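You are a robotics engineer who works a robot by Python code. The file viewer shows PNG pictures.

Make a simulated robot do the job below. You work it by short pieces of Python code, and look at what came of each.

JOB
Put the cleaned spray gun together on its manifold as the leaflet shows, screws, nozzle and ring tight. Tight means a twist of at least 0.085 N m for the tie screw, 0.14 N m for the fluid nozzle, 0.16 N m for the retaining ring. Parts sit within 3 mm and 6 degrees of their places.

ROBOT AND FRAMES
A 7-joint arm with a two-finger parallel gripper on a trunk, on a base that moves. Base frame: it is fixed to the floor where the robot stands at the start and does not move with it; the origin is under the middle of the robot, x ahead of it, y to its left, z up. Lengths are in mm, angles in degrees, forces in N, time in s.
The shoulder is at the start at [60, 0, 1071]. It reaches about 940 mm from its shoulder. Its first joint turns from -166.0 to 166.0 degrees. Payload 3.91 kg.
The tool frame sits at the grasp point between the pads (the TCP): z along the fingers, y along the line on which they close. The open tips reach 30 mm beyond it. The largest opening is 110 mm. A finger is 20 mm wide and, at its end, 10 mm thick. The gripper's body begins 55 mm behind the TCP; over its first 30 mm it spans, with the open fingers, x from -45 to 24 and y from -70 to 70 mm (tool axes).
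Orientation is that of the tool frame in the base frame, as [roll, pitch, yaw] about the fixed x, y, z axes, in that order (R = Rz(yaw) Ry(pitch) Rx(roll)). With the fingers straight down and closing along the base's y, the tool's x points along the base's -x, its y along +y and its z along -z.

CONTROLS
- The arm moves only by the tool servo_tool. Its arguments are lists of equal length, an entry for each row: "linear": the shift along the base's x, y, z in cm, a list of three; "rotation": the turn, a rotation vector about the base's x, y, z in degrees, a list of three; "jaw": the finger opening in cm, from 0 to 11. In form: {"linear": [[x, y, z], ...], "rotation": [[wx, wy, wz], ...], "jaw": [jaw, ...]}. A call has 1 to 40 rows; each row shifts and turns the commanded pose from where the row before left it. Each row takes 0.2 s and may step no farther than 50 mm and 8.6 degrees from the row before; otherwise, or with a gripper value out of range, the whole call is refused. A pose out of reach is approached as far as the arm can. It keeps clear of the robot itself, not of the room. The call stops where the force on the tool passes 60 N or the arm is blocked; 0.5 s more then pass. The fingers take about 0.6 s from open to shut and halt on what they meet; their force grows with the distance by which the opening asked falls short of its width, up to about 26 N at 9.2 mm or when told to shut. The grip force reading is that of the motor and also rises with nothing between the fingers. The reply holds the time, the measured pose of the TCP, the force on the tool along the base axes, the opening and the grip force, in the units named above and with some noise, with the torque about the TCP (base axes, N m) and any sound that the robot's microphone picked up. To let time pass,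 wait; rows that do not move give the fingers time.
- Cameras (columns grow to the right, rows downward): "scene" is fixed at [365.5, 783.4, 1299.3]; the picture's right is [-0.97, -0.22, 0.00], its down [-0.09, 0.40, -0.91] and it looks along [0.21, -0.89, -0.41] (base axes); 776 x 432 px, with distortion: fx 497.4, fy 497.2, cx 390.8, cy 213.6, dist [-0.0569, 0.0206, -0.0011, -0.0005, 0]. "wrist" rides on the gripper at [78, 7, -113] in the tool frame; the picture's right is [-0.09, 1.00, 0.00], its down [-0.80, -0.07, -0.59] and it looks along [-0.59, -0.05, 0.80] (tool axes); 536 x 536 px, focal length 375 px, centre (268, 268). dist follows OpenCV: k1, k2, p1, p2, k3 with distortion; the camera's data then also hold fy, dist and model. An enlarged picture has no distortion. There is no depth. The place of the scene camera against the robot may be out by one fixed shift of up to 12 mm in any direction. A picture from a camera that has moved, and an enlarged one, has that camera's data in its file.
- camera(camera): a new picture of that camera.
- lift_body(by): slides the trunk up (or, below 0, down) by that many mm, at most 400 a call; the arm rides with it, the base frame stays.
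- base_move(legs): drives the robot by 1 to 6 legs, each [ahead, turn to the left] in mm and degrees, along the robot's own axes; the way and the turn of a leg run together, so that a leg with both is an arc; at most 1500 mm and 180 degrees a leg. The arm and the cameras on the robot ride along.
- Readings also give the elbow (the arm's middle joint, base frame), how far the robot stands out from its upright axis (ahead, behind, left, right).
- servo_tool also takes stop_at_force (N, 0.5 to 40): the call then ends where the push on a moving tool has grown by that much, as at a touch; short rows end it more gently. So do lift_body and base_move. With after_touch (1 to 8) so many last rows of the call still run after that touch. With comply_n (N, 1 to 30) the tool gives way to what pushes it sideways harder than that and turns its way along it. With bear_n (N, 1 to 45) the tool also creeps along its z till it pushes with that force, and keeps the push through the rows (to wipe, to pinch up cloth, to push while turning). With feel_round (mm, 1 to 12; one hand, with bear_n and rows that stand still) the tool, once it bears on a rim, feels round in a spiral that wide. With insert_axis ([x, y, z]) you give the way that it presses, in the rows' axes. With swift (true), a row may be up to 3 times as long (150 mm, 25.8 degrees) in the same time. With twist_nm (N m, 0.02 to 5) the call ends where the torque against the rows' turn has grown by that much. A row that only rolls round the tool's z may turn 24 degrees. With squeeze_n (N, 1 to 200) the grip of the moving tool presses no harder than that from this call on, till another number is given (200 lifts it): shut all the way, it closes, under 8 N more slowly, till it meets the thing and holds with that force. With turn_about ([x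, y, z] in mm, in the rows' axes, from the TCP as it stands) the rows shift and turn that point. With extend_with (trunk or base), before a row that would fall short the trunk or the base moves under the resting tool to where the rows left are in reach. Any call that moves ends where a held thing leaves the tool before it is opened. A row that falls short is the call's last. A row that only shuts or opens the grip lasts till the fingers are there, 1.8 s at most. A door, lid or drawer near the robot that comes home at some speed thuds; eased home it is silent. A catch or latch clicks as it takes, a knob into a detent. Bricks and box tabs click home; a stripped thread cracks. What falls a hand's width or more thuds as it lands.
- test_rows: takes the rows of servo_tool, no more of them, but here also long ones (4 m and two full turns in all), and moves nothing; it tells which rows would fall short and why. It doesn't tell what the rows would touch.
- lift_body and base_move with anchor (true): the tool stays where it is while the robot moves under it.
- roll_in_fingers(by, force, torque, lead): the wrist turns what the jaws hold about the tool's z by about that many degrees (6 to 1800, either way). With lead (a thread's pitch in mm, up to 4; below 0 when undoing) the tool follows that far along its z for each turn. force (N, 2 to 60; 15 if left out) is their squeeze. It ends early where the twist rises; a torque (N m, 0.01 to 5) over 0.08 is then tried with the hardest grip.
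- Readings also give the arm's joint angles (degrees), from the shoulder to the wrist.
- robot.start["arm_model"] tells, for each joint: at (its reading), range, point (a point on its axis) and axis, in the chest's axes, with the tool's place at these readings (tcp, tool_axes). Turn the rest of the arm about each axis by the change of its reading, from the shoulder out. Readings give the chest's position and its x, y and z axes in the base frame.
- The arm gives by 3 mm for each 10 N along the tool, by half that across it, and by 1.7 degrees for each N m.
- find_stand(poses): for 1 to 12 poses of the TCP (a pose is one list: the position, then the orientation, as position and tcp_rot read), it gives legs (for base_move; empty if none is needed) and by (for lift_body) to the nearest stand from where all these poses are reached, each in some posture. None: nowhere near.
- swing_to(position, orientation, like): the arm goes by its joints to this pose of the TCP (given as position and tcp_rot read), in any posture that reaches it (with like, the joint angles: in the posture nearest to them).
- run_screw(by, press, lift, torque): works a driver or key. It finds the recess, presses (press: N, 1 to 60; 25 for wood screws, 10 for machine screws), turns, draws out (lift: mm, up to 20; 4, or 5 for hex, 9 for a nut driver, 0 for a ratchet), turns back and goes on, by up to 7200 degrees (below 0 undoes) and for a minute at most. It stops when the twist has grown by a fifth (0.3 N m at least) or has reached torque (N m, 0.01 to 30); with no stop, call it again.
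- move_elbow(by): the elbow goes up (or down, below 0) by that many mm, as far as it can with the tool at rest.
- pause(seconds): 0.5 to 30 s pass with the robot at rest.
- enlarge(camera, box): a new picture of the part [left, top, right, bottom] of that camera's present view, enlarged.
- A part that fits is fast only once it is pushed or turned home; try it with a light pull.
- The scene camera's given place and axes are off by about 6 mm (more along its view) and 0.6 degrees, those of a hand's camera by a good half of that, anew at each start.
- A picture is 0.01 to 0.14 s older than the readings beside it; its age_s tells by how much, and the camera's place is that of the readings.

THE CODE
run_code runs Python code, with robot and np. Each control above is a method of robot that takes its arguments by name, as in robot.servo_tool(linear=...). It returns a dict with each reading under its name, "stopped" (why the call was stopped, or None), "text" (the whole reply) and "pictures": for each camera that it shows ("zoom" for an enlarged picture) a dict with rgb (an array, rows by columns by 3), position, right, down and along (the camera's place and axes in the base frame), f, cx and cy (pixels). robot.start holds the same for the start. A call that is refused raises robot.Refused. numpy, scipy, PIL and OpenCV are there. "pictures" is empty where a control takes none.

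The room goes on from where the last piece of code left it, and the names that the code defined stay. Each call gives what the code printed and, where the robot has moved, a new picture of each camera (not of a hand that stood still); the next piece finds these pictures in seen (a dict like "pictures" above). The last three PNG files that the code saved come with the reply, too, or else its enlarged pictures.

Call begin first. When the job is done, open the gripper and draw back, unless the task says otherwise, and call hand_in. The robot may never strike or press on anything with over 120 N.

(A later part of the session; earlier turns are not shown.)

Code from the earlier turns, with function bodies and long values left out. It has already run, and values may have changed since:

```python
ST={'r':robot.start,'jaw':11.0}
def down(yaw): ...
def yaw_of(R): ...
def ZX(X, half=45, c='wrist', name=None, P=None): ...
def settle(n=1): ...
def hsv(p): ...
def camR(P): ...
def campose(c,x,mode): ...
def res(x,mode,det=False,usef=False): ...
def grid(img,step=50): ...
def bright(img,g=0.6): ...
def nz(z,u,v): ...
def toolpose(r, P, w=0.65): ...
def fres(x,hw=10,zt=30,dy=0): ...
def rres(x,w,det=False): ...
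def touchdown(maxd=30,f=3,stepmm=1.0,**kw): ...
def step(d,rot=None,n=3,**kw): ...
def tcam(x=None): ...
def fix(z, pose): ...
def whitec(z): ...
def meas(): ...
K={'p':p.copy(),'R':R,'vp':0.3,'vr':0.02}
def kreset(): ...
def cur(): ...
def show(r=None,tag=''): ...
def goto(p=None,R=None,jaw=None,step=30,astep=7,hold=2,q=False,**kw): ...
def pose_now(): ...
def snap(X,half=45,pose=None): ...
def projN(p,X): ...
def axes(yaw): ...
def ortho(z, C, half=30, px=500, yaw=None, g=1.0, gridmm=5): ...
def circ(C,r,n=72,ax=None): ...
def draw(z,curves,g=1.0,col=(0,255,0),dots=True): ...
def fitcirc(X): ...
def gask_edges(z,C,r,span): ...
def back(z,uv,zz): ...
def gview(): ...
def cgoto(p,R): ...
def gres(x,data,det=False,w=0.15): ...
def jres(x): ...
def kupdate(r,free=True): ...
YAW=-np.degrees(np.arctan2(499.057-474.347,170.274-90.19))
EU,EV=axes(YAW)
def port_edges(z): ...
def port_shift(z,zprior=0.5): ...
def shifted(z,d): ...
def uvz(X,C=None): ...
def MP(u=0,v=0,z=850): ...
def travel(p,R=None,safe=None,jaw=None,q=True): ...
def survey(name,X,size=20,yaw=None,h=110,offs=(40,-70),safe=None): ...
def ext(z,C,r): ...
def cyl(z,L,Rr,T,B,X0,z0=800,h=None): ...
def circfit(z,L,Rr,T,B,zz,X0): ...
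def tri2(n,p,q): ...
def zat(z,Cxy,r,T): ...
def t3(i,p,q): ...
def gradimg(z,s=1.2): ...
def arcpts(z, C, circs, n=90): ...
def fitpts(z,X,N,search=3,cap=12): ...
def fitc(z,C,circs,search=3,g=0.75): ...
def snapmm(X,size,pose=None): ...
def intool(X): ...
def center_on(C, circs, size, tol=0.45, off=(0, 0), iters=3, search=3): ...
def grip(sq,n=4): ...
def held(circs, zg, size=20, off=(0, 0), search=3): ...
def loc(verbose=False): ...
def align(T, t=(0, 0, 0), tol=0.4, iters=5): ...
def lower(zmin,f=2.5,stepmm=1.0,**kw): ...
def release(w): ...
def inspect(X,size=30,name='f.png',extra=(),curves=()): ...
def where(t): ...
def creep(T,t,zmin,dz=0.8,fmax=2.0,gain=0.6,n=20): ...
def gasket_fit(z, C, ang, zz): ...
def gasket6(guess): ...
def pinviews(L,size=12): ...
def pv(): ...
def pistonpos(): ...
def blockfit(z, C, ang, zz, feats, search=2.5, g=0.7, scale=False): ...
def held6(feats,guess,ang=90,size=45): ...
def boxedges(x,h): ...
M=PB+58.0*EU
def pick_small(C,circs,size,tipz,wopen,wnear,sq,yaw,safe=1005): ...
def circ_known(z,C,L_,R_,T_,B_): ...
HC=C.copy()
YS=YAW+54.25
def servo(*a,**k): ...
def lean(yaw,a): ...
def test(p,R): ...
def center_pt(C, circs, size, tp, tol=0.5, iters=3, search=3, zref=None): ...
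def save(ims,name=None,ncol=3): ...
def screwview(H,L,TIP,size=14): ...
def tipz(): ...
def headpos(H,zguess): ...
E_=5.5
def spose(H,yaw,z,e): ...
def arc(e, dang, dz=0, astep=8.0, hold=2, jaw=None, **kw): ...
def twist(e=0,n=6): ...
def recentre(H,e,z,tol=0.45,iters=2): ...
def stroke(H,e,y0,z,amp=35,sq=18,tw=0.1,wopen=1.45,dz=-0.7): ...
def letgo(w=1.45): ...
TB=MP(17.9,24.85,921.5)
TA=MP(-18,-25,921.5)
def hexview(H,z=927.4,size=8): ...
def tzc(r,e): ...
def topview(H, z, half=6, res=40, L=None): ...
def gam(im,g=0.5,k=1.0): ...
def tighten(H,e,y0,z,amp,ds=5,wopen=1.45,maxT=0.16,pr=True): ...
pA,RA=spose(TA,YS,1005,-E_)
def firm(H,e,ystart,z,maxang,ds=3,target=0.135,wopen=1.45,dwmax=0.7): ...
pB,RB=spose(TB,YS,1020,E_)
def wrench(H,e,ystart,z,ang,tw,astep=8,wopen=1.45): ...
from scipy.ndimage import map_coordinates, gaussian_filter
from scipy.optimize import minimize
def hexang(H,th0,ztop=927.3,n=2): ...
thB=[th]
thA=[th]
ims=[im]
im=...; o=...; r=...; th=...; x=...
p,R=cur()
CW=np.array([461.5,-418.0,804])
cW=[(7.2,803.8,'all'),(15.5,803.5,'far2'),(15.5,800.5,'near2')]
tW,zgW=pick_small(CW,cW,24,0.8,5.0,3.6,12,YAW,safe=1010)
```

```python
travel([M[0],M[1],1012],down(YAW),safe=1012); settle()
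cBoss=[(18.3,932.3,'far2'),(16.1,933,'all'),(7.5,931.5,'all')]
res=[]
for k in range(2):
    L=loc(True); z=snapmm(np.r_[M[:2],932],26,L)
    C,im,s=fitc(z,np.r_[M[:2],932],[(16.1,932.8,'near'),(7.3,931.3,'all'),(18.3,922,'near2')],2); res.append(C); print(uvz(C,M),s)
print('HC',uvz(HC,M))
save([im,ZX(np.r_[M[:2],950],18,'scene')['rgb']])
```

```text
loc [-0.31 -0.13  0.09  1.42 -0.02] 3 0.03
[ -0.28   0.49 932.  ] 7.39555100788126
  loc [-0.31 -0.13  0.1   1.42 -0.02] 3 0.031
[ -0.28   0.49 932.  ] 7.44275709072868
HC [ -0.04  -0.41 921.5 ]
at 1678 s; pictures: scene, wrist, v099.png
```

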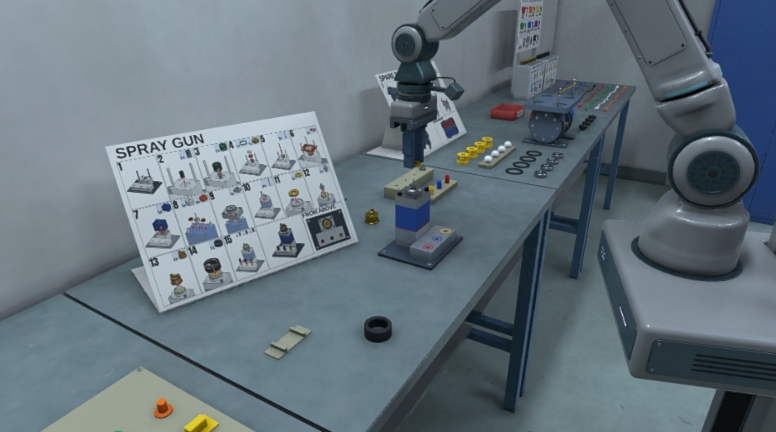

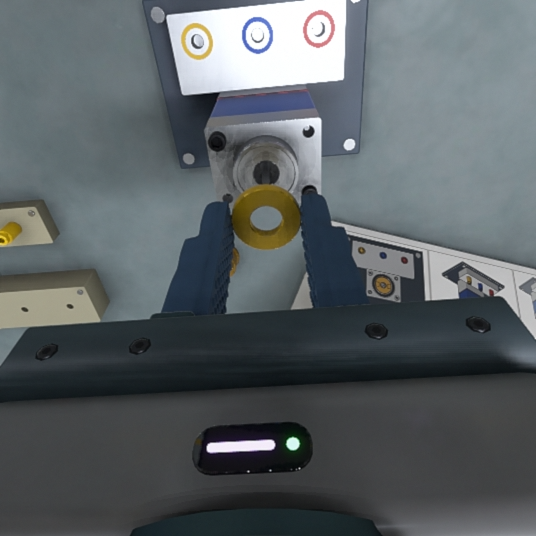

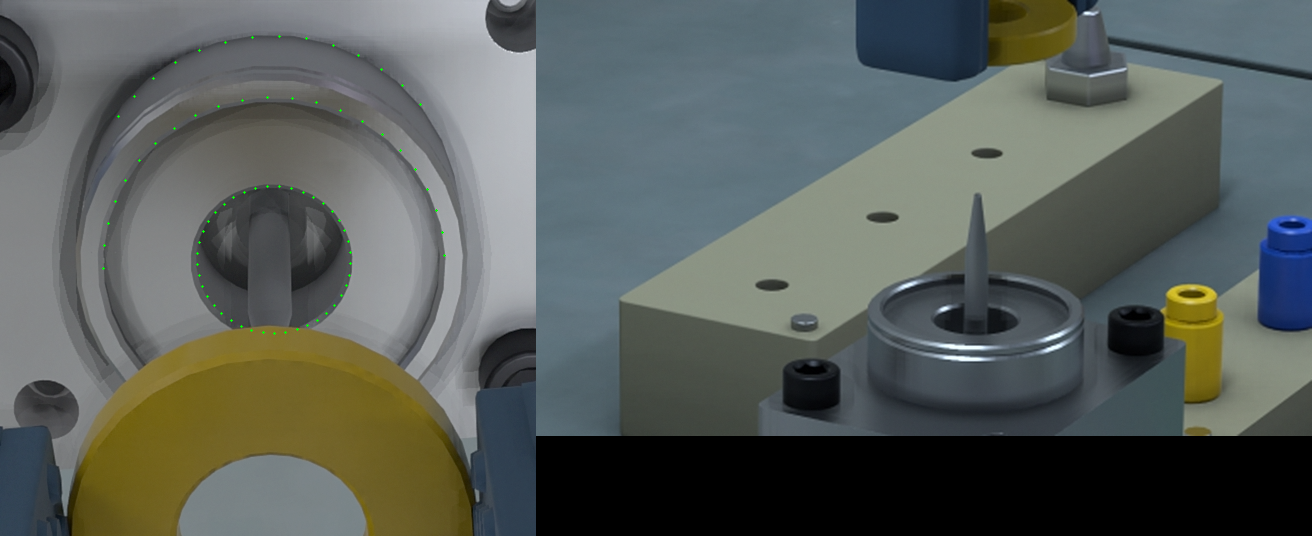

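```python
BC=MP(-0.15,0.2,933)
align(BC,tW,tol=0.6)
goto([K['p'][0],K['p'][1],969],step=6,q=True,stop_at_force=2); settle()
L=align(BC,tW,tol=0.45)
L=loc(); z=snapmm(np.r_[M[:2],933],26,L)
save([draw(z,[circ(BC,16.1),circ(L[0]+L[1].apply(tW),15.5)],0.8),ZX(np.r_[M[:2],936],9,'scene')['rgb']])
```

```text
loc [-0.31 -0.13  0.1   1.42 -0.02] 3 0.031
  err uv [0.06 0.16] z 1012.0 yaw -0.03
  loc [-0.04 -0.34  0.11  1.43 -0.01] 3 0.03
  err uv [-0.55  0.08] z 969.6 yaw -0.02
  loc [-0.44 -0.82  0.05  1.43 -0.01] 3 0.03
  err uv [0.24 0.58] z 969.5 yaw -0.02
  loc [-0.03 -0.08 -0.07  1.43  0.  ] 3 0.03
  err uv [-0.17 -0.83] z 969.4 yaw -0.01
  loc [-0.4  -0.73 -0.14  1.43 -0.  ] 3 0.029
  err uv [0.11 0.48] z 969.3 yaw -0.02
  loc [-0.57 -1.01 -0.16  1.43  0.  ] 3 0.027
  err uv [0.12 0.47] z 969.3 yaw -0.01
at 1684 s; pictures: scene, wrist, v100.png
```

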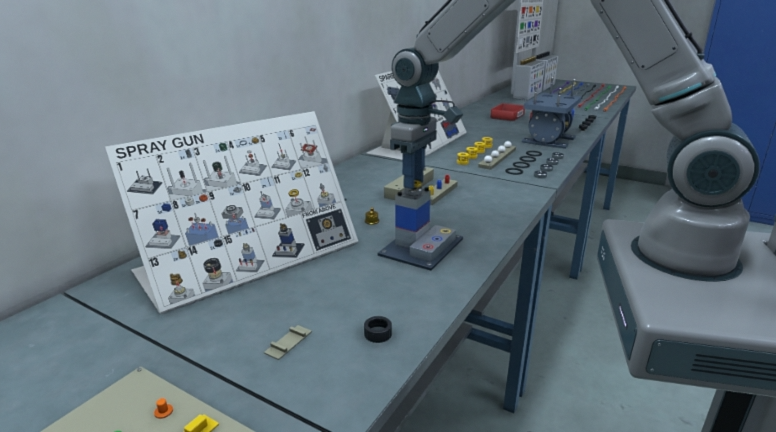

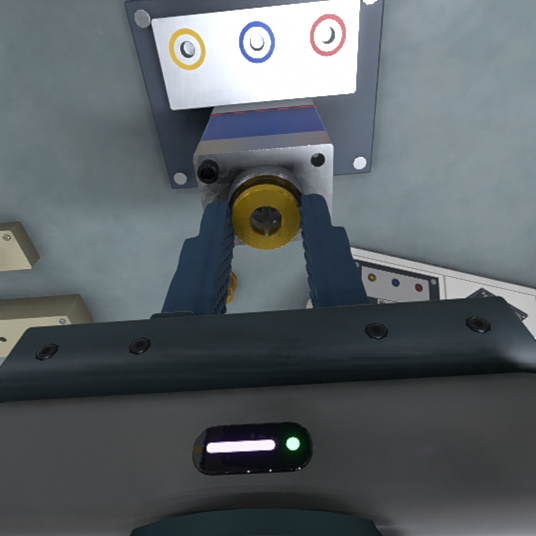

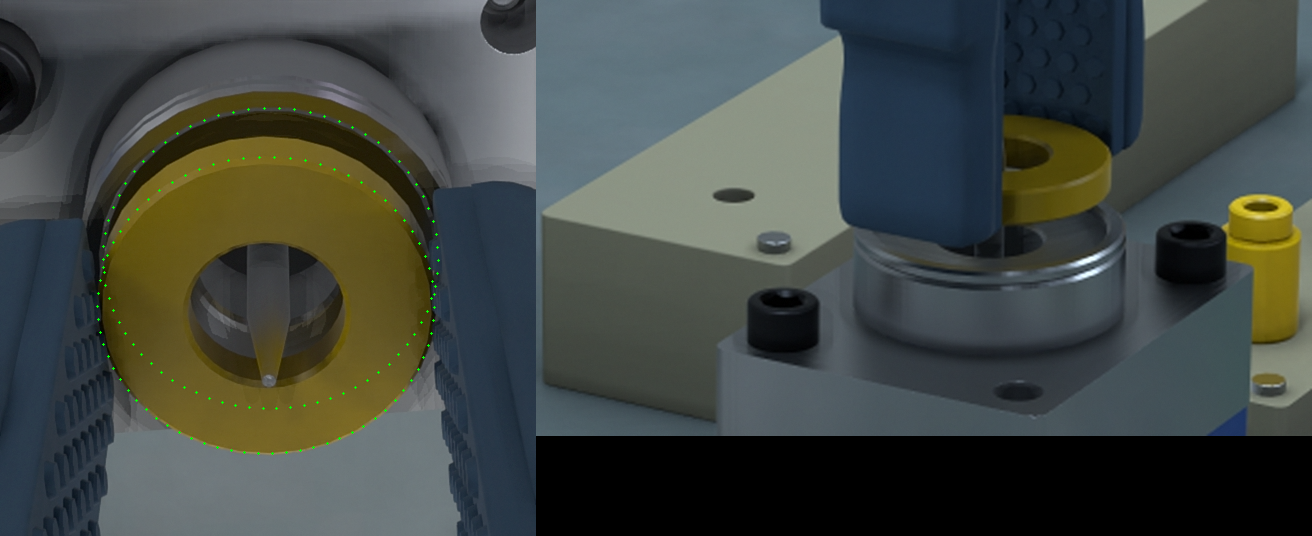

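```python
creep(BC+0.3*EU,tW,961.0,dz=0.9,fmax=1.5,gain=0.5)
L=loc(); z=snapmm(np.r_[M[:2],933],26,L)
save([draw(z,[circ(BC,16.1),circ(L[0]+L[1].apply(tW),15.5)],0.8),ZX(np.r_[M[:2],936],9,'scene')['rgb']])
```

```text
[0.42 0.47] z 969.3 K 969.5 [-0.08, -0.26, -0.14]
   [ 0.03 -0.93] z 968.2 K 968.6 [-0.14, -0.07, 0.0]
   [0.39 0.45] z 967.1 K 967.7 [-0.24, -0.22, -0.13]
   [-0.54 -0.18] z 965.9 K 966.8 [0.37, 0.33, 0.31]
   [0.26 0.37] z 964.9 K 965.9 [0.13, 0.18, -0.08]
   [0.25 0.33] z 964.9 K 965.0 [0.26, 0.1, -0.36]
   [-0.66 -0.21] z 963.7 K 964.1 [-0.41, -0.3, 0.03]
   [-0.78 -0.1 ] z 963.6 K 963.2 [-0.35, 0.38, 2.7]
at 1690 s; pictures: scene, wrist, v101.png
```

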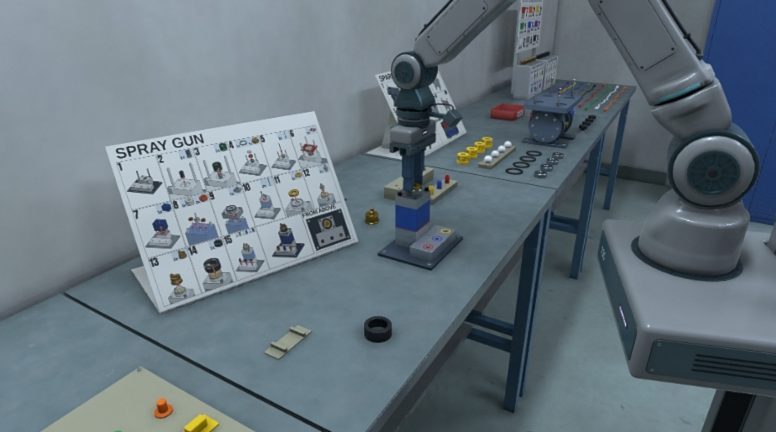

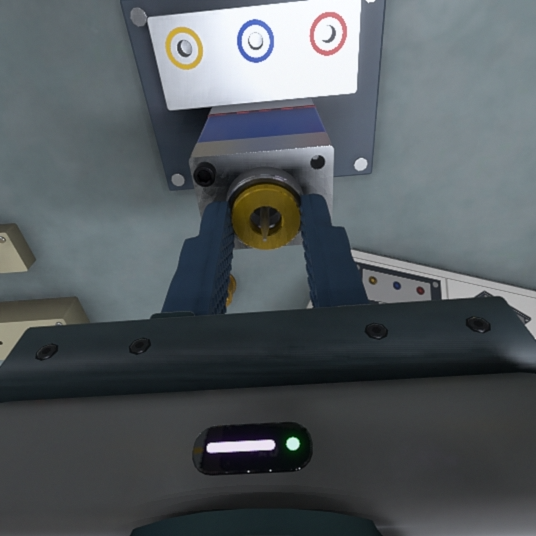

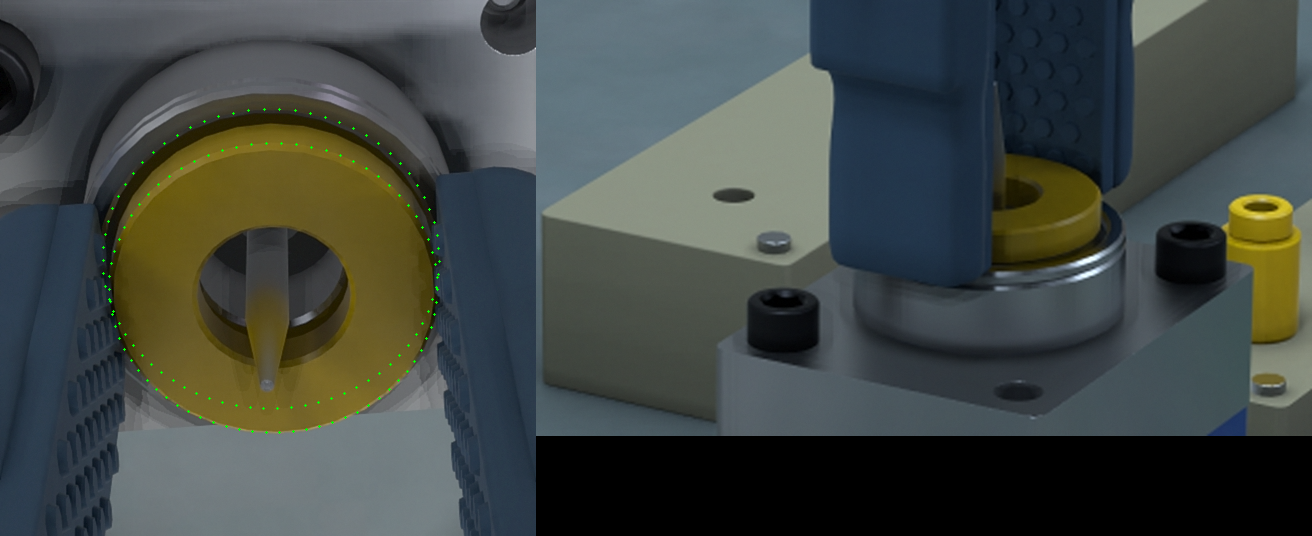

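```python
step(-0.5*EU+[0,0,0.2],upd=False); print(where(tW),ST['r']['mean force'])
w=where(tW)
if w[0]>0.25: step(-0.4*EU,upd=False); print(where(tW),ST['r']['mean force'])
release(3.7); print(ST['r']['mean force'])
L=loc(); z=snapmm(np.r_[M[:2],933],26,L); s1=ZX(np.r_[M[:2],936],9,'scene')['rgb']
goto([K['p'][0],K['p'][1],1000],step=10,q=True); settle()
L=loc(); z=snapmm(np.r_[M[:2],933],26,L)
C,im,s=fitc(z,np.r_[BC[:2],935.3],[(7.2,935.2,'all'),(15.5,935.0,'far2')],2); print(uvz(C,M),s)
save([im,s1[:,200:650],ZX(np.r_[M[:2],936],9,'scene')['rgb']])
```

```text
[  0.49   0.31 963.5 ] [1.53, -0.74, 2.47]
[  0.47   0.31 963.49] [1.34, -0.69, 2.58]
[0.31, 0.33, 0.77]
[ -0.16   0.34 935.3 ] 11.382639082759106
at 1695 s; pictures: scene, wrist, v102.png
```

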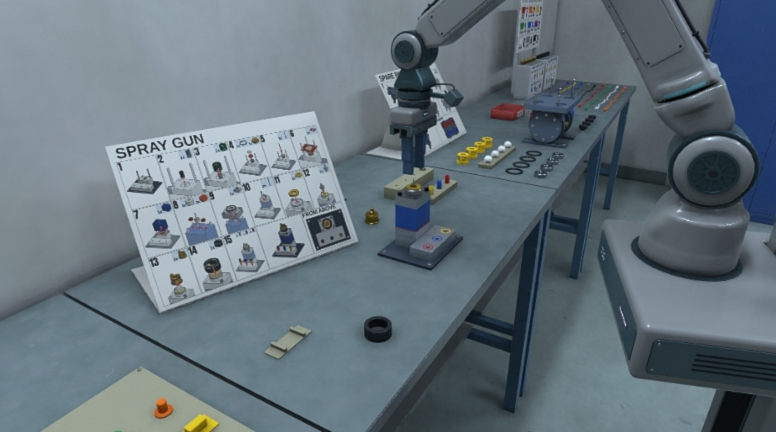

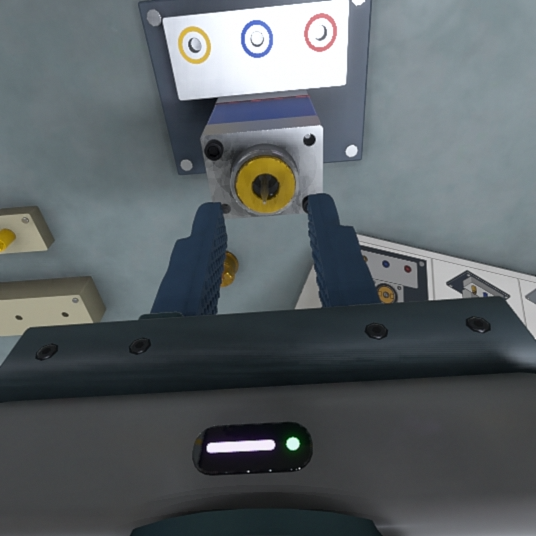

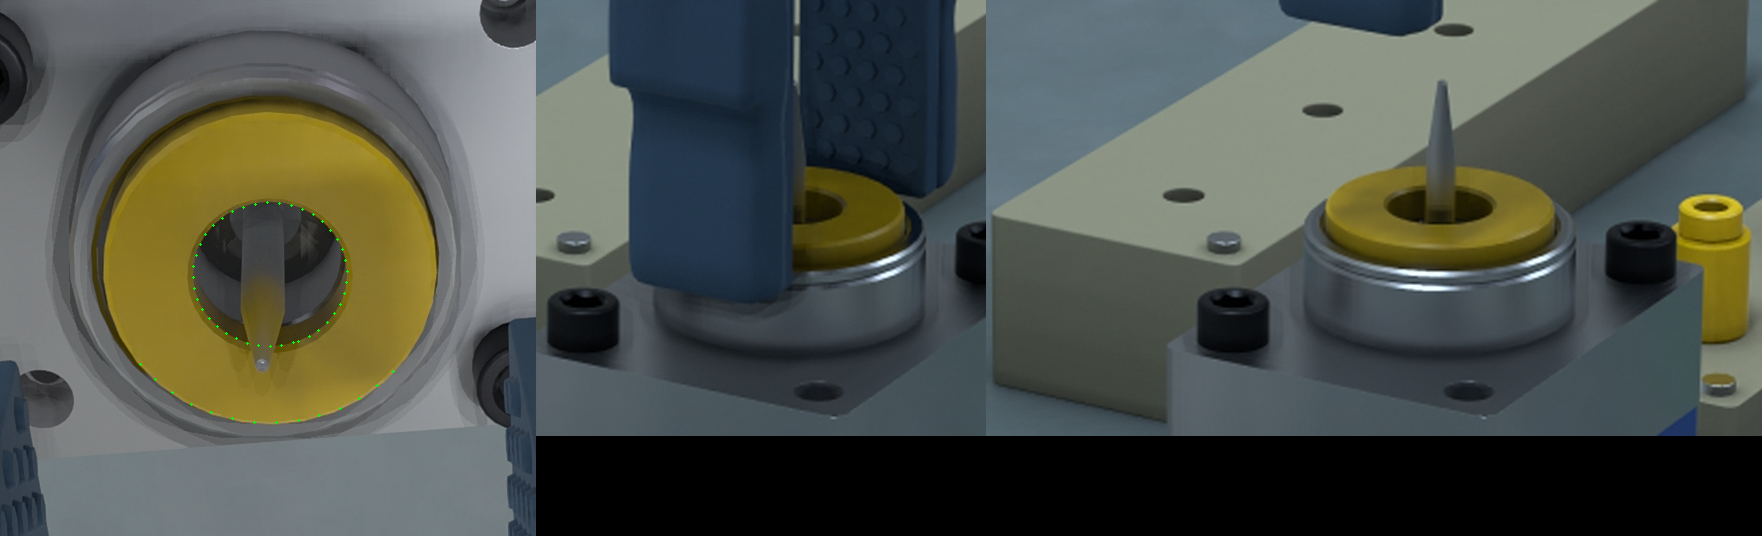

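```python
goto([K['p'][0],K['p'][1],1015],q=True)
for a in (16,18,20):
    for zz in (860,905):
        Rn=lean(-19,a); print(a,zz,test(np.array([595,-557,zz-30])-Rn.apply([0,0,30]),Rn))
la=robot.enlarge(camera='scene',box=[292,170,352,220])['pictures']['zoom']['rgb']
lb=robot.enlarge(camera='scene',box=[150,245,240,305])['pictures']['zoom']['rgb']
zn=ZX(np.array([595,-557,840.]),7,'scene')['rgb']
save([la,lb]); save([zn])
```

```text
16 860 every row is in reach
16 905 every row is in reach
18 860 every row is in reach
18 905 every row is in reach
20 860 every row is in reach
20 905 every row is in reach
at 1696 s; pictures: scene, wrist, v103.png, v104.png
```

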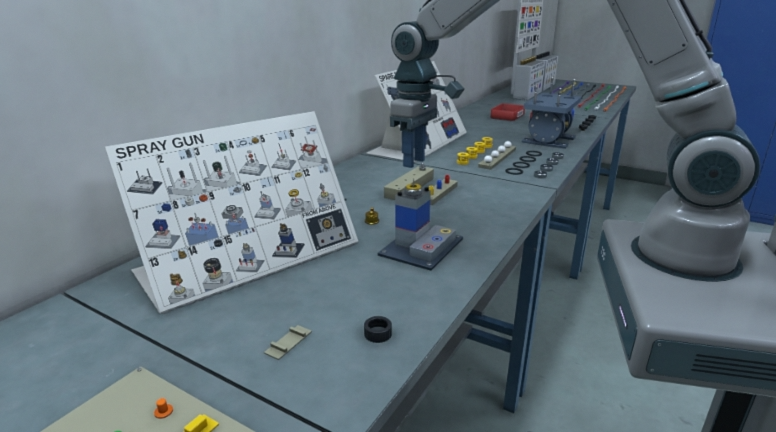

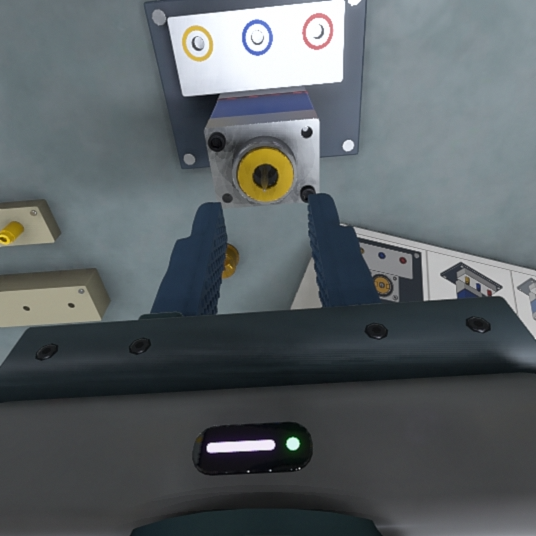

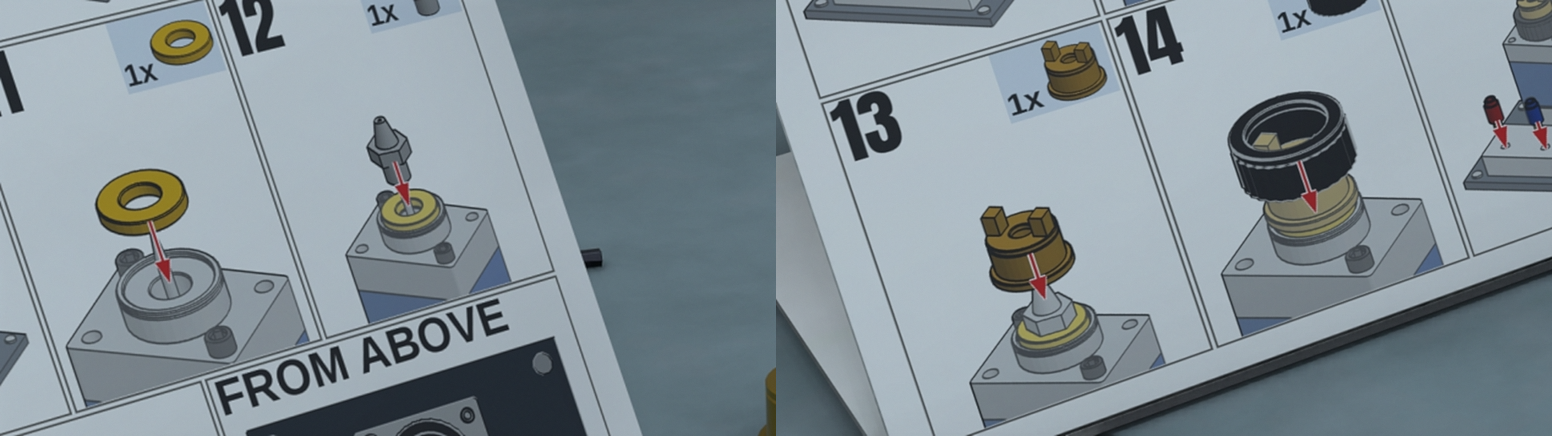

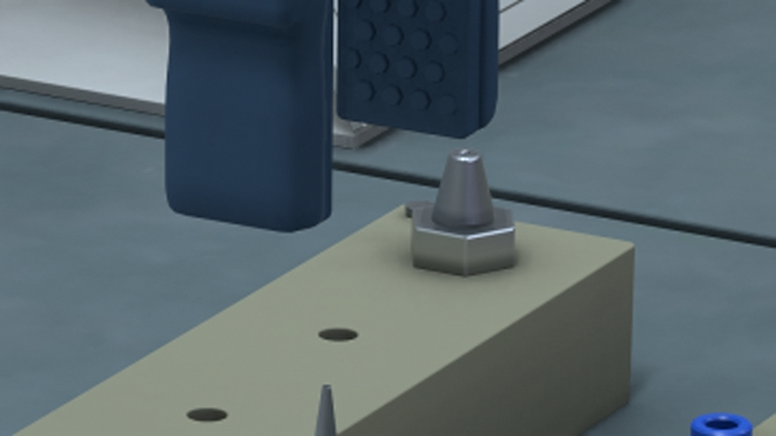

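```python
RN=lean(-19,16); CN=np.array([595,-557,830.])
def tipto(X,R): return np.array(X,float)-R.apply([0,0,30])
travel(tipto(CN+[-4,1.5,40],RN),RN,safe=1015,jaw=3.4); settle(); show()
z=snapmm(CN+[0,0,7],22); 
def hexpts(C,af,ang,z,n=8):
    V=[np.r_[C[:2]+af/np.sqrt(3)*np.array([np.cos(np.radians(ang+60*k)),np.sin(np.radians(ang+60*k))]),z] for k in range(7)]
    return np.vstack([V[k]+(V[k+1]-V[k])*np.linspace(0,1,n,endpoint=False)[:,None] for k in range(6)])
save([grid(draw(z,[hexpts(CN,19,41,837.5),hexpts(CN,19,41,830),circ(CN+[0,0,21],2.5,24)],0.8)),ZX(CN+[0,0,15],9,'scene')['rgb']])
ZN=z
```

```text
t 1700.3 p [581.7, -553.4, 899.8] K [ 582.5 -553.1  899.5] yaw -19.0 tilt(15.0,-5.0) F [0.53, -0.22, 0.13] T [0.01, 0.0, 0.02] w 34.3 g 0.1
at 1700 s; pictures: scene, wrist, v105.png
```

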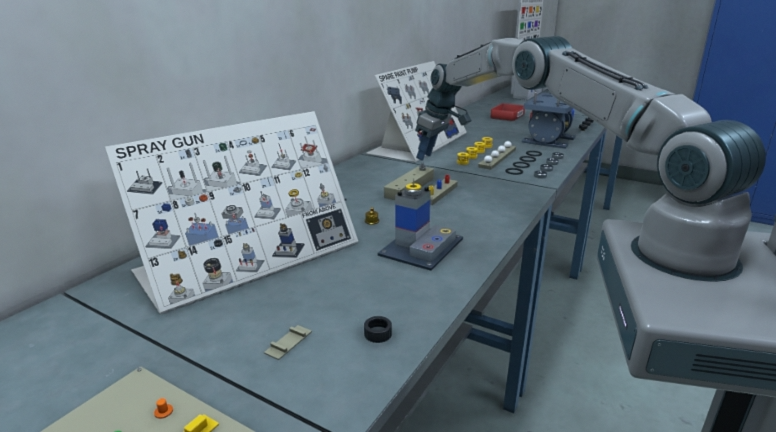

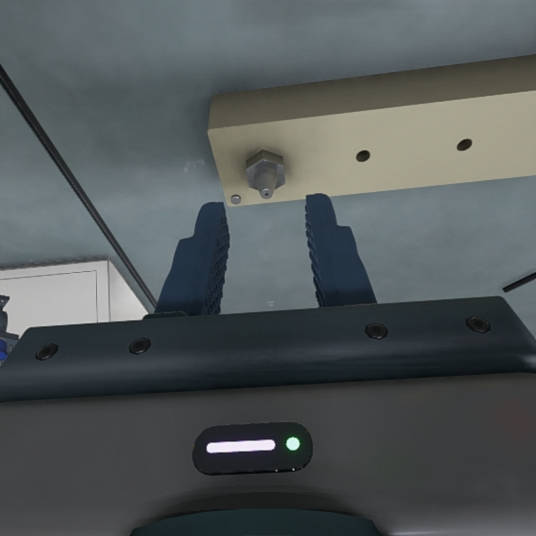

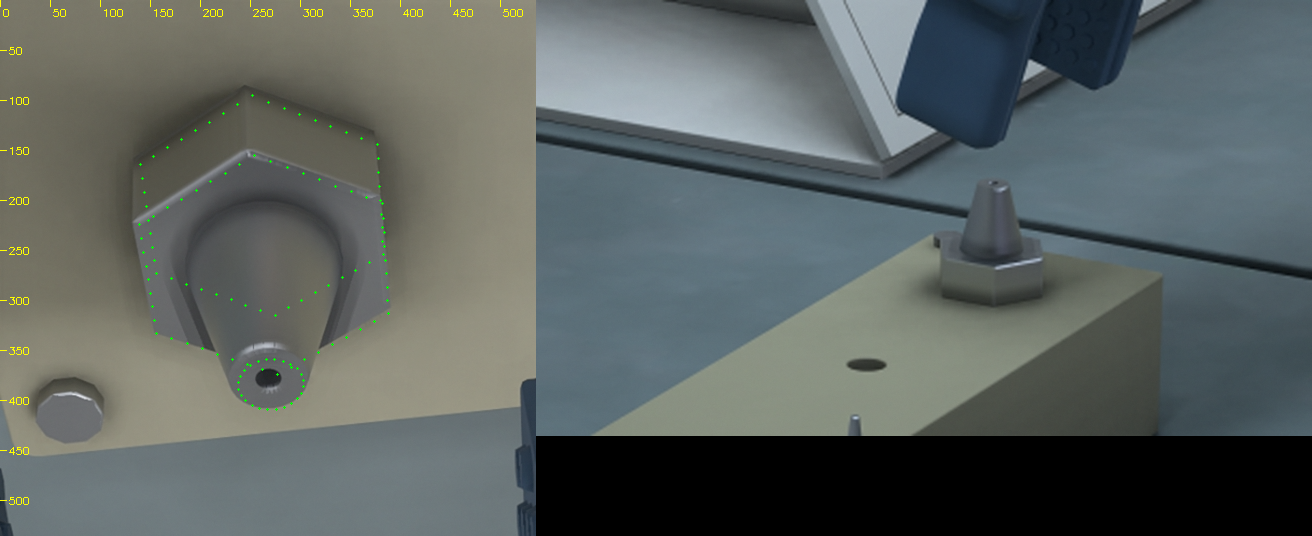

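```python
print('pin',back(ZN,[70,417],832)-CN, RN.inv().apply(back(ZN,[70,417],832)[0]-CN))
def nozfit(C,ang,zb,pose=None,search=2,size=20):
    # C xy, zb hex bottom height
    z=snapmm(np.r_[C[:2],zb+8],size,pose); gx,gy=gradimg(z)
    G=np.minimum(np.sqrt((gx**2).sum(-1)+(gy**2).sum(-1)),15); G=gaussian_filter(G,1.0)
    def pts(x):
        c=np.array(C[:2])+x[:2]; top=hexpts(c,19.2,x[2],zb+7.9,12); bot=hexpts(c,19.2,x[2],zb+0.2,12)
        e=z['position'][:2]-c; e/=np.linalg.norm(e)
        top=top[~(((top[:,:2]-c)@e<0)&(np.abs((top[:,:2]-c)@[-e[1],e[0]])<5))]
        bot=bot[(bot[:,:2]-c)@e>5.5]
        return np.vstack([top,bot,circ(np.r_[c,zb+21],1.0,12)])
    f=lambda x:-map_coordinates(G,projN(z,pts(x))[:,::-1].T,order=1).mean()
    b=min((f(np.array([dx,dy,ang+da])),dx,dy,ang+da) for dx in np.arange(-search,search+.01,0.25) for dy in np.arange(-search,search+.01,0.25) for da in (-3,0,3))
    s=minimize(f,b[1:],method='Nelder-Mead',options=dict(initial_simplex=np.array(b[1:])+np.vstack([np.zeros(3),np.diag([.15,.15,1])])))
    return np.r_[np.array(C[:2])+s.x[:2],zb],s.x[2],draw(z,[pts(s.x)],0.8),-s.fun
CN,an,im,s=nozfit(CN,41,830); print(CN,an,s)
EA=np.array([np.cos(np.radians(-19)),np.sin(np.radians(-19)),0])
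tgt=CN+1.5*EA
goto(tipto(tgt+[0,0,8],RN),RN,jaw=2.8,step=10,q=True,stop_at_force=3); settle()
CN,an,im,s=nozfit(CN,an,830); print(CN,an,s)
lower(tipto(tgt+[0,0,0],RN)[2],2,0.7)
print('tip centre z at touch',(K['p']+K['R'].apply([0,0,30]))[2])
step([0,0,1.2],upd=False)
CN,an,im,s=nozfit(CN,an,830); print(CN,an,s, 'in tool',intool(CN+[0,0,4]))
save([im,ZX(CN+[0,0,10],8,'scene')['rgb']])
```

```text
pin [[ 11.677 -23.783   2.   ]] [-18.608 -18.686   3.255]
[ 594.214 -556.938  830.   ] 41.94854743939785 6.32731294631958
[ 595.955 -556.592  830.   ] 42.32931578243651 6.356085300445557
lower TOUCH t 1705.0 p [588.9, -555.2, 865.0] K [ 587.7 -555.   864.9] yaw -19.0 tilt(15.0,-5.0) F [-0.03, 0.83, 0.21] T [-0.01, 0.01, -0.01] w 28.0 g 0.0 
tip centre z at touch 836.0724969810957
[ 596.631 -556.458  830.   ] 42.62785083875964 5.503914833068848 in tool [ 0.313  1.547 33.316]
at 1706 s; pictures: scene, wrist, v106.png
```

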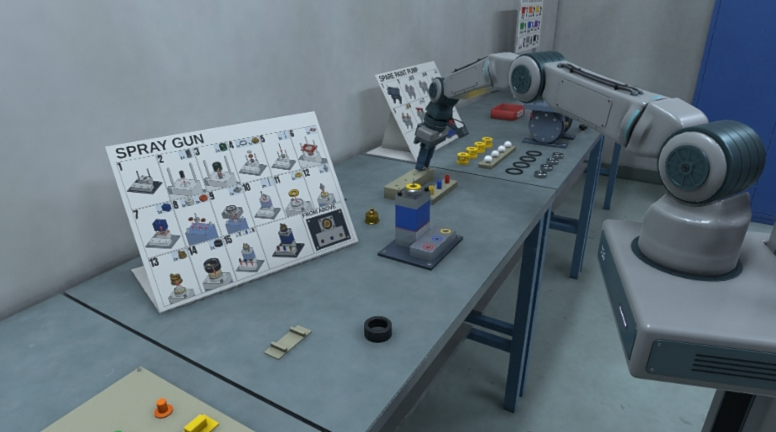

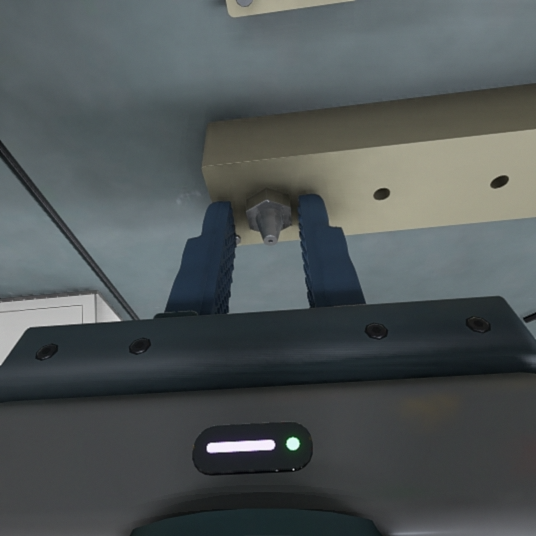

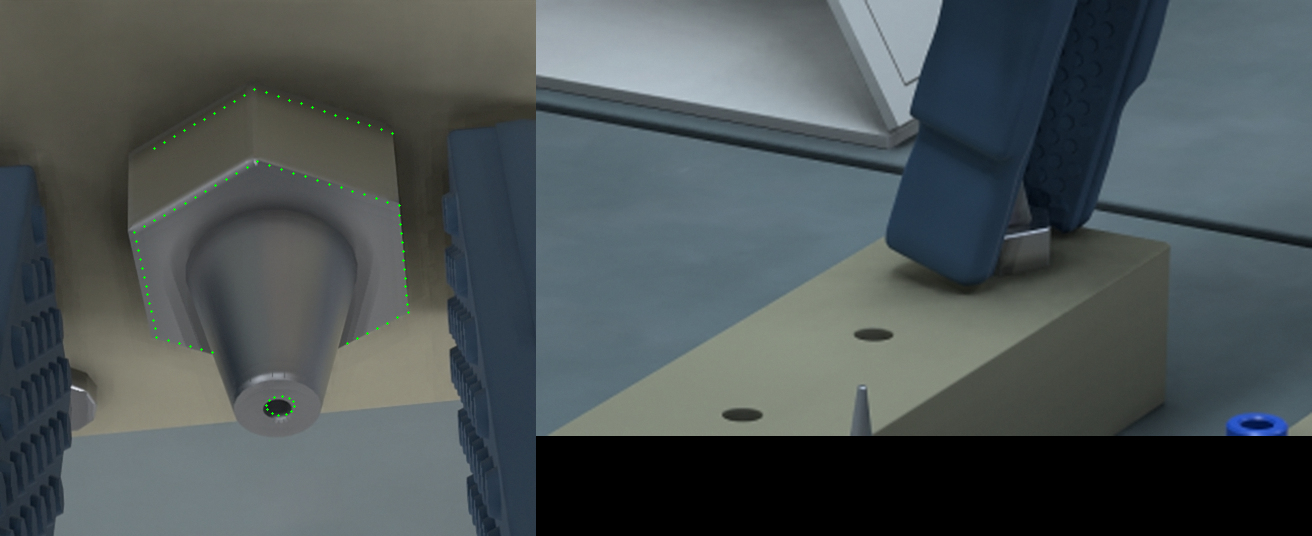

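```python
for zb in (832,833,834):
    C0=CN-EA*(zb-830)*1.1
    C1,a1,im,s=nozfit(C0,an,zb,search=1); print(zb,C1,a1,s)
zb=833.2
CN,an,im,s=nozfit(CN-EA*3.5,an,zb,search=1)
for i in range(3):
    p,R=pose_now(); tip=p+R.apply([0,0,30]); d=CN+1.5*EA-tip; d[2]=0; print('err',d.round(2),'tip z',tip[2].round(1))
    if np.abs(d).max()<0.6: break
    step(d,upd=False)
    CN,an,im,s=nozfit(CN,an,zb,search=1.5)
print(ST['r'].get('mean force'),intool(CN+[0,0,4]),an)
save([im,ZX(CN+[0,0,10],8,'scene')['rgb']])
```

```text
832 [ 594.65  -555.894  832.   ] 42.65068901685734 6.826808452606201
833 [ 593.497 -555.477  833.   ] 42.63984403181725 7.678915977478027
834 [ 592.597 -555.125  834.   ] 42.64455141164797 7.4966278076171875
err [-0.81  1.83  0.  ] tip z 837.3
err [-0.49 -0.52  0.  ] tip z 837.3
[-0.04, -0.22, 0.07] [ 1.744 -0.653 29.574] 42.50459457982572
at 1707 s; pictures: scene, wrist, v107.png
```

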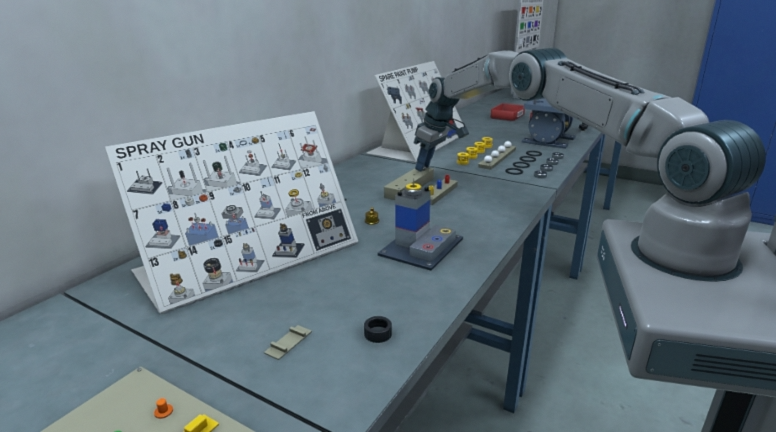

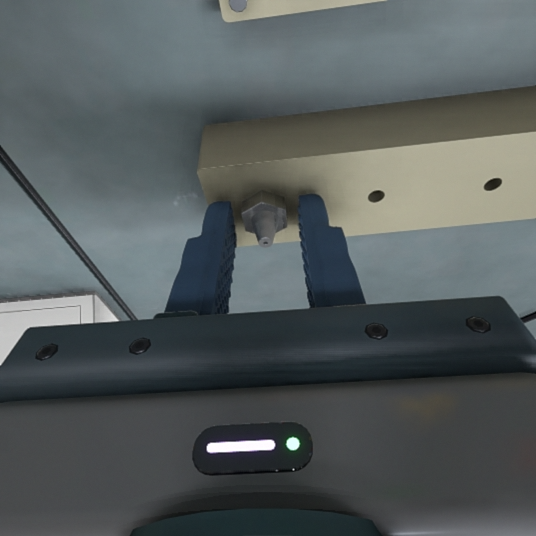

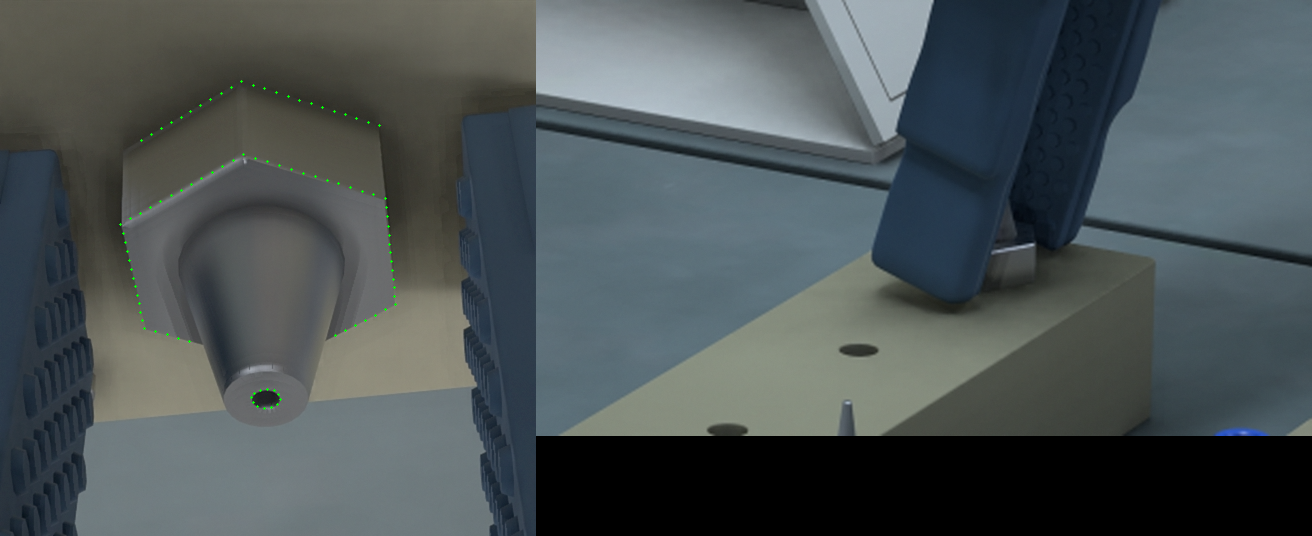

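```python
step([0,0,-0.5],upd=False); print(ST['r']['mean force'])
servo([[0,0,0]]*3,jaw=2.3)
grip(22); print(ST['r']['mean force'])
CN,an,im0,s=nozfit(CN,an,zb,search=1.5); tN=intool(CN); print('tN (hex bottom centre)',tN,an,s)
z0=K['p'][2]
for i in range(8):
    r=step([0,0,3],n=2,upd=False); f=r['mean force']; print(i,f,r['width'])
    if np.linalg.norm(f)>5: break
else:
    goto(K['p']+[0,0,25],step=10,q=True); settle()
p,R=pose_now(); X=p+R.apply(tN)
C1,a1,im,s=nozfit(X,an,X[2],search=1.5); print(intool(C1),a1,s)
save([im0,im,ZX(X,8,'scene')['rgb']])
```

```text
[0.14, 0.12, -0.04]
grip t 1711.2 p [587.2, -552.6, 863.8] K [ 586.9 -553.2  865.6] yaw -19.0 tilt(15.1,-5.1) F [-0.02, 0.04, 0.43] T [0.0, -0.01, -0.01] w 18.6 g 20.6 
[-0.02, 0.04, 0.43]
tN (hex bottom centre) [ 2.009 -0.149 33.14 ] 43.03218538301857 7.163444519042969
0 [0.14, -0.18, -0.17] 18.6
1 [-0.08, 0.04, -0.19] 18.6
2 [-0.13, -0.4, -0.62] 18.6
3 [-0.17, 0.15, -0.14] 18.6
4 [-0.31, -0.24, -0.39] 18.6
5 [0.25, -0.1, -0.39] 18.6
6 [-0.22, 0.13, -0.27] 18.6
7 [-0.03, -0.12, -0.29] 18.6
[ 2.002 -0.133 33.142] 43.074456643329626 7.403307914733887
at 1718 s; pictures: scene, wrist, v108.png
```

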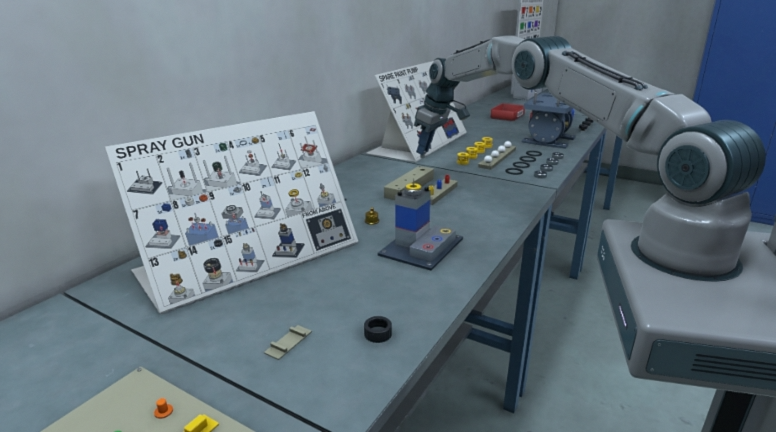

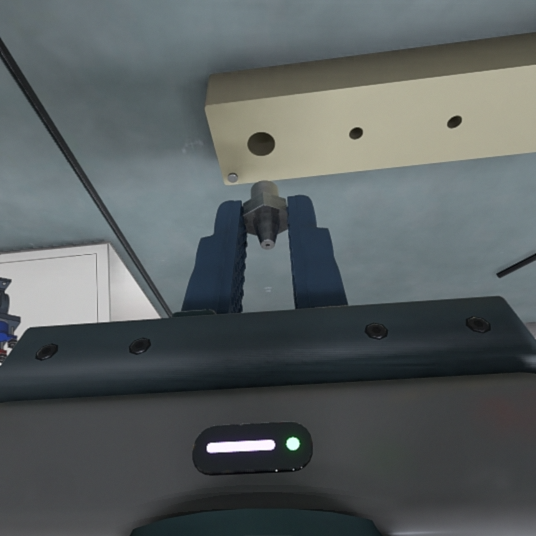

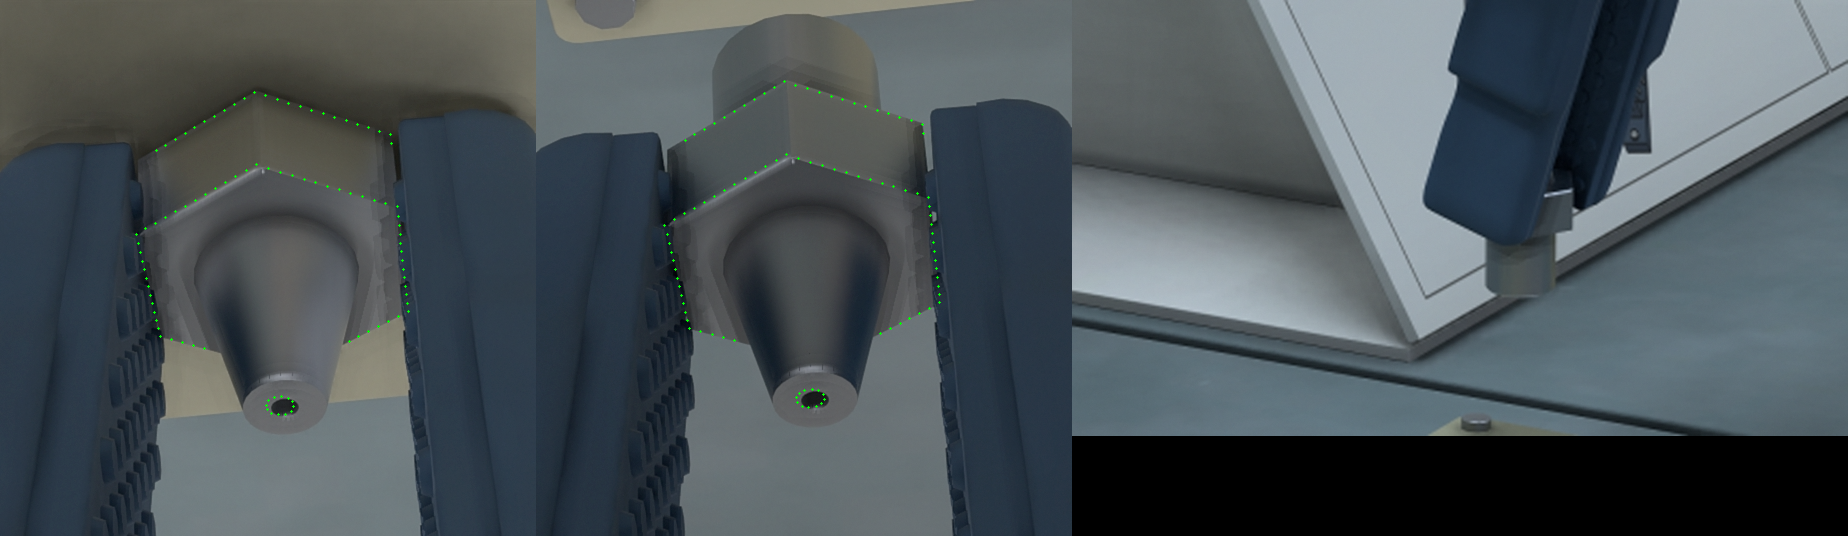

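```python
BC=MP(-0.16,0.3,935.3)
def nozto(zb,off=(0,0)): return np.r_[(BC+off[0]*EU+off[1]*EV)[:2],zb]-RN.apply(tN)
print(test(K['p']+[-30,30,100],RN))
goto(K['p']+[-30,30,110],RN,q=True)
goto(nozto(995),RN,q=True); settle()
goto(nozto(972),RN,step=8,q=True,stop_at_force=2); settle(); show()
def seeW(zt=935.3):
    z=snapmm(BC,27); C,im,s=fitc(z,np.r_[BC[:2],zt],[(7.2,zt-0.1,'near'),(15.5-0.5,zt,'near'),(18.3,zt-13.3,'near2')],3)
    p,R=pose_now(); X=p+R.apply(tN); d=C-X
    print('washer - nozzle uv',np.round([d@EU,d@EV],2),'hex bottom z %.1f'%X[2],'score %.1f'%s); return d,im
d,im=seeW()
save([im,ZX(np.r_[M[:2],957],13,'scene')['rgb']])
```

```text
every row is in reach
 t 1725.5 p [535.5, -144.7, 1004.7] K [ 535.  -144.5 1004.5] yaw -19.1 tilt(14.6,-5.2) F [-0.24, 0.11, -0.37] T [-0.02, 0.02, 0.0] w 18.6 g 20.5 
washer - nozzle uv [ 0.75 -0.14] hex bottom z 972.0 score 7.0
at 1726 s; pictures: scene, wrist, v109.png
```

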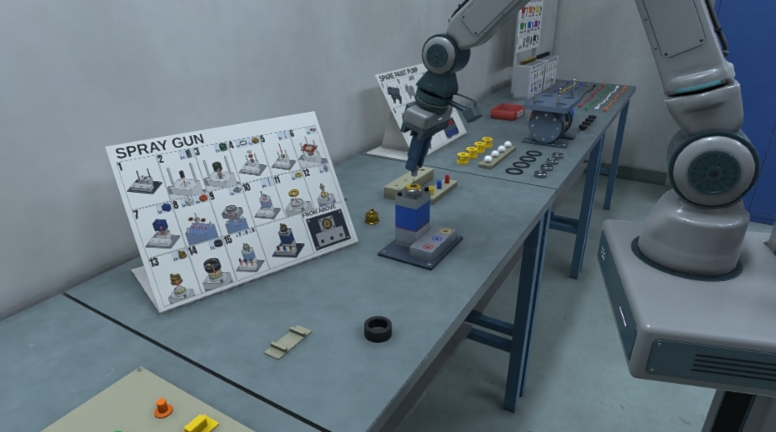

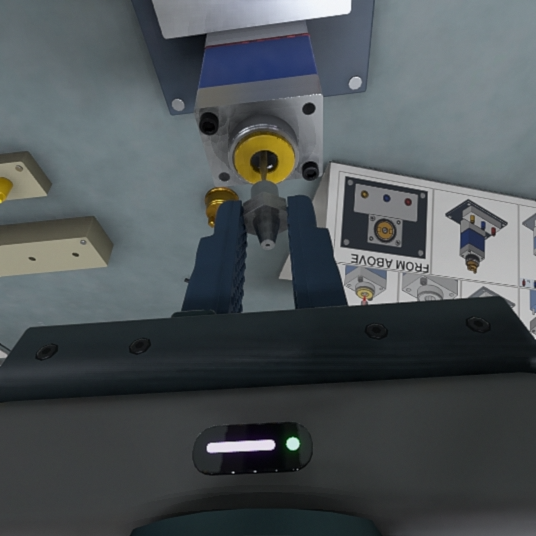

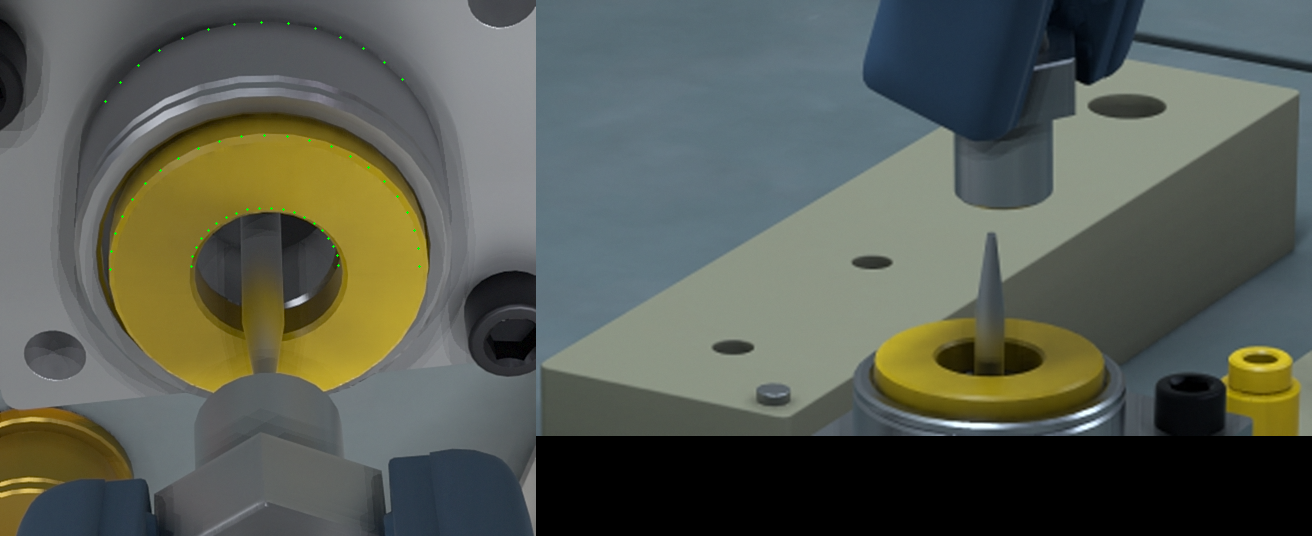

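```python
step(1.8*EU-0.1*EV,upd=False)
s1=ZX(np.r_[M[:2],957],13,'scene')['rgb']; d,im=seeW()
for i in range(5):
    r=step([0,0,-4],n=2,upd=False); f=r['mean force']; print(f)
    if np.linalg.norm(f)>1.5: break
d,im=seeW()
save([im,s1[:,250:650],ZX(np.r_[M[:2],944],9,'scene')['rgb']])
```

```text
washer - nozzle uv [-1.5  -0.34] hex bottom z 972.0 score 7.0
[-0.2, 0.14, -0.87]
[0.19, -0.35, -0.26]
[0.3, -0.38, -0.58]
[0.18, 0.09, -0.65]
[0.04, 0.46, 0.02]
washer - nozzle uv [-1.86 -0.49] hex bottom z 952.0 score 7.1
at 1730 s; pictures: scene, wrist, v110.png
```

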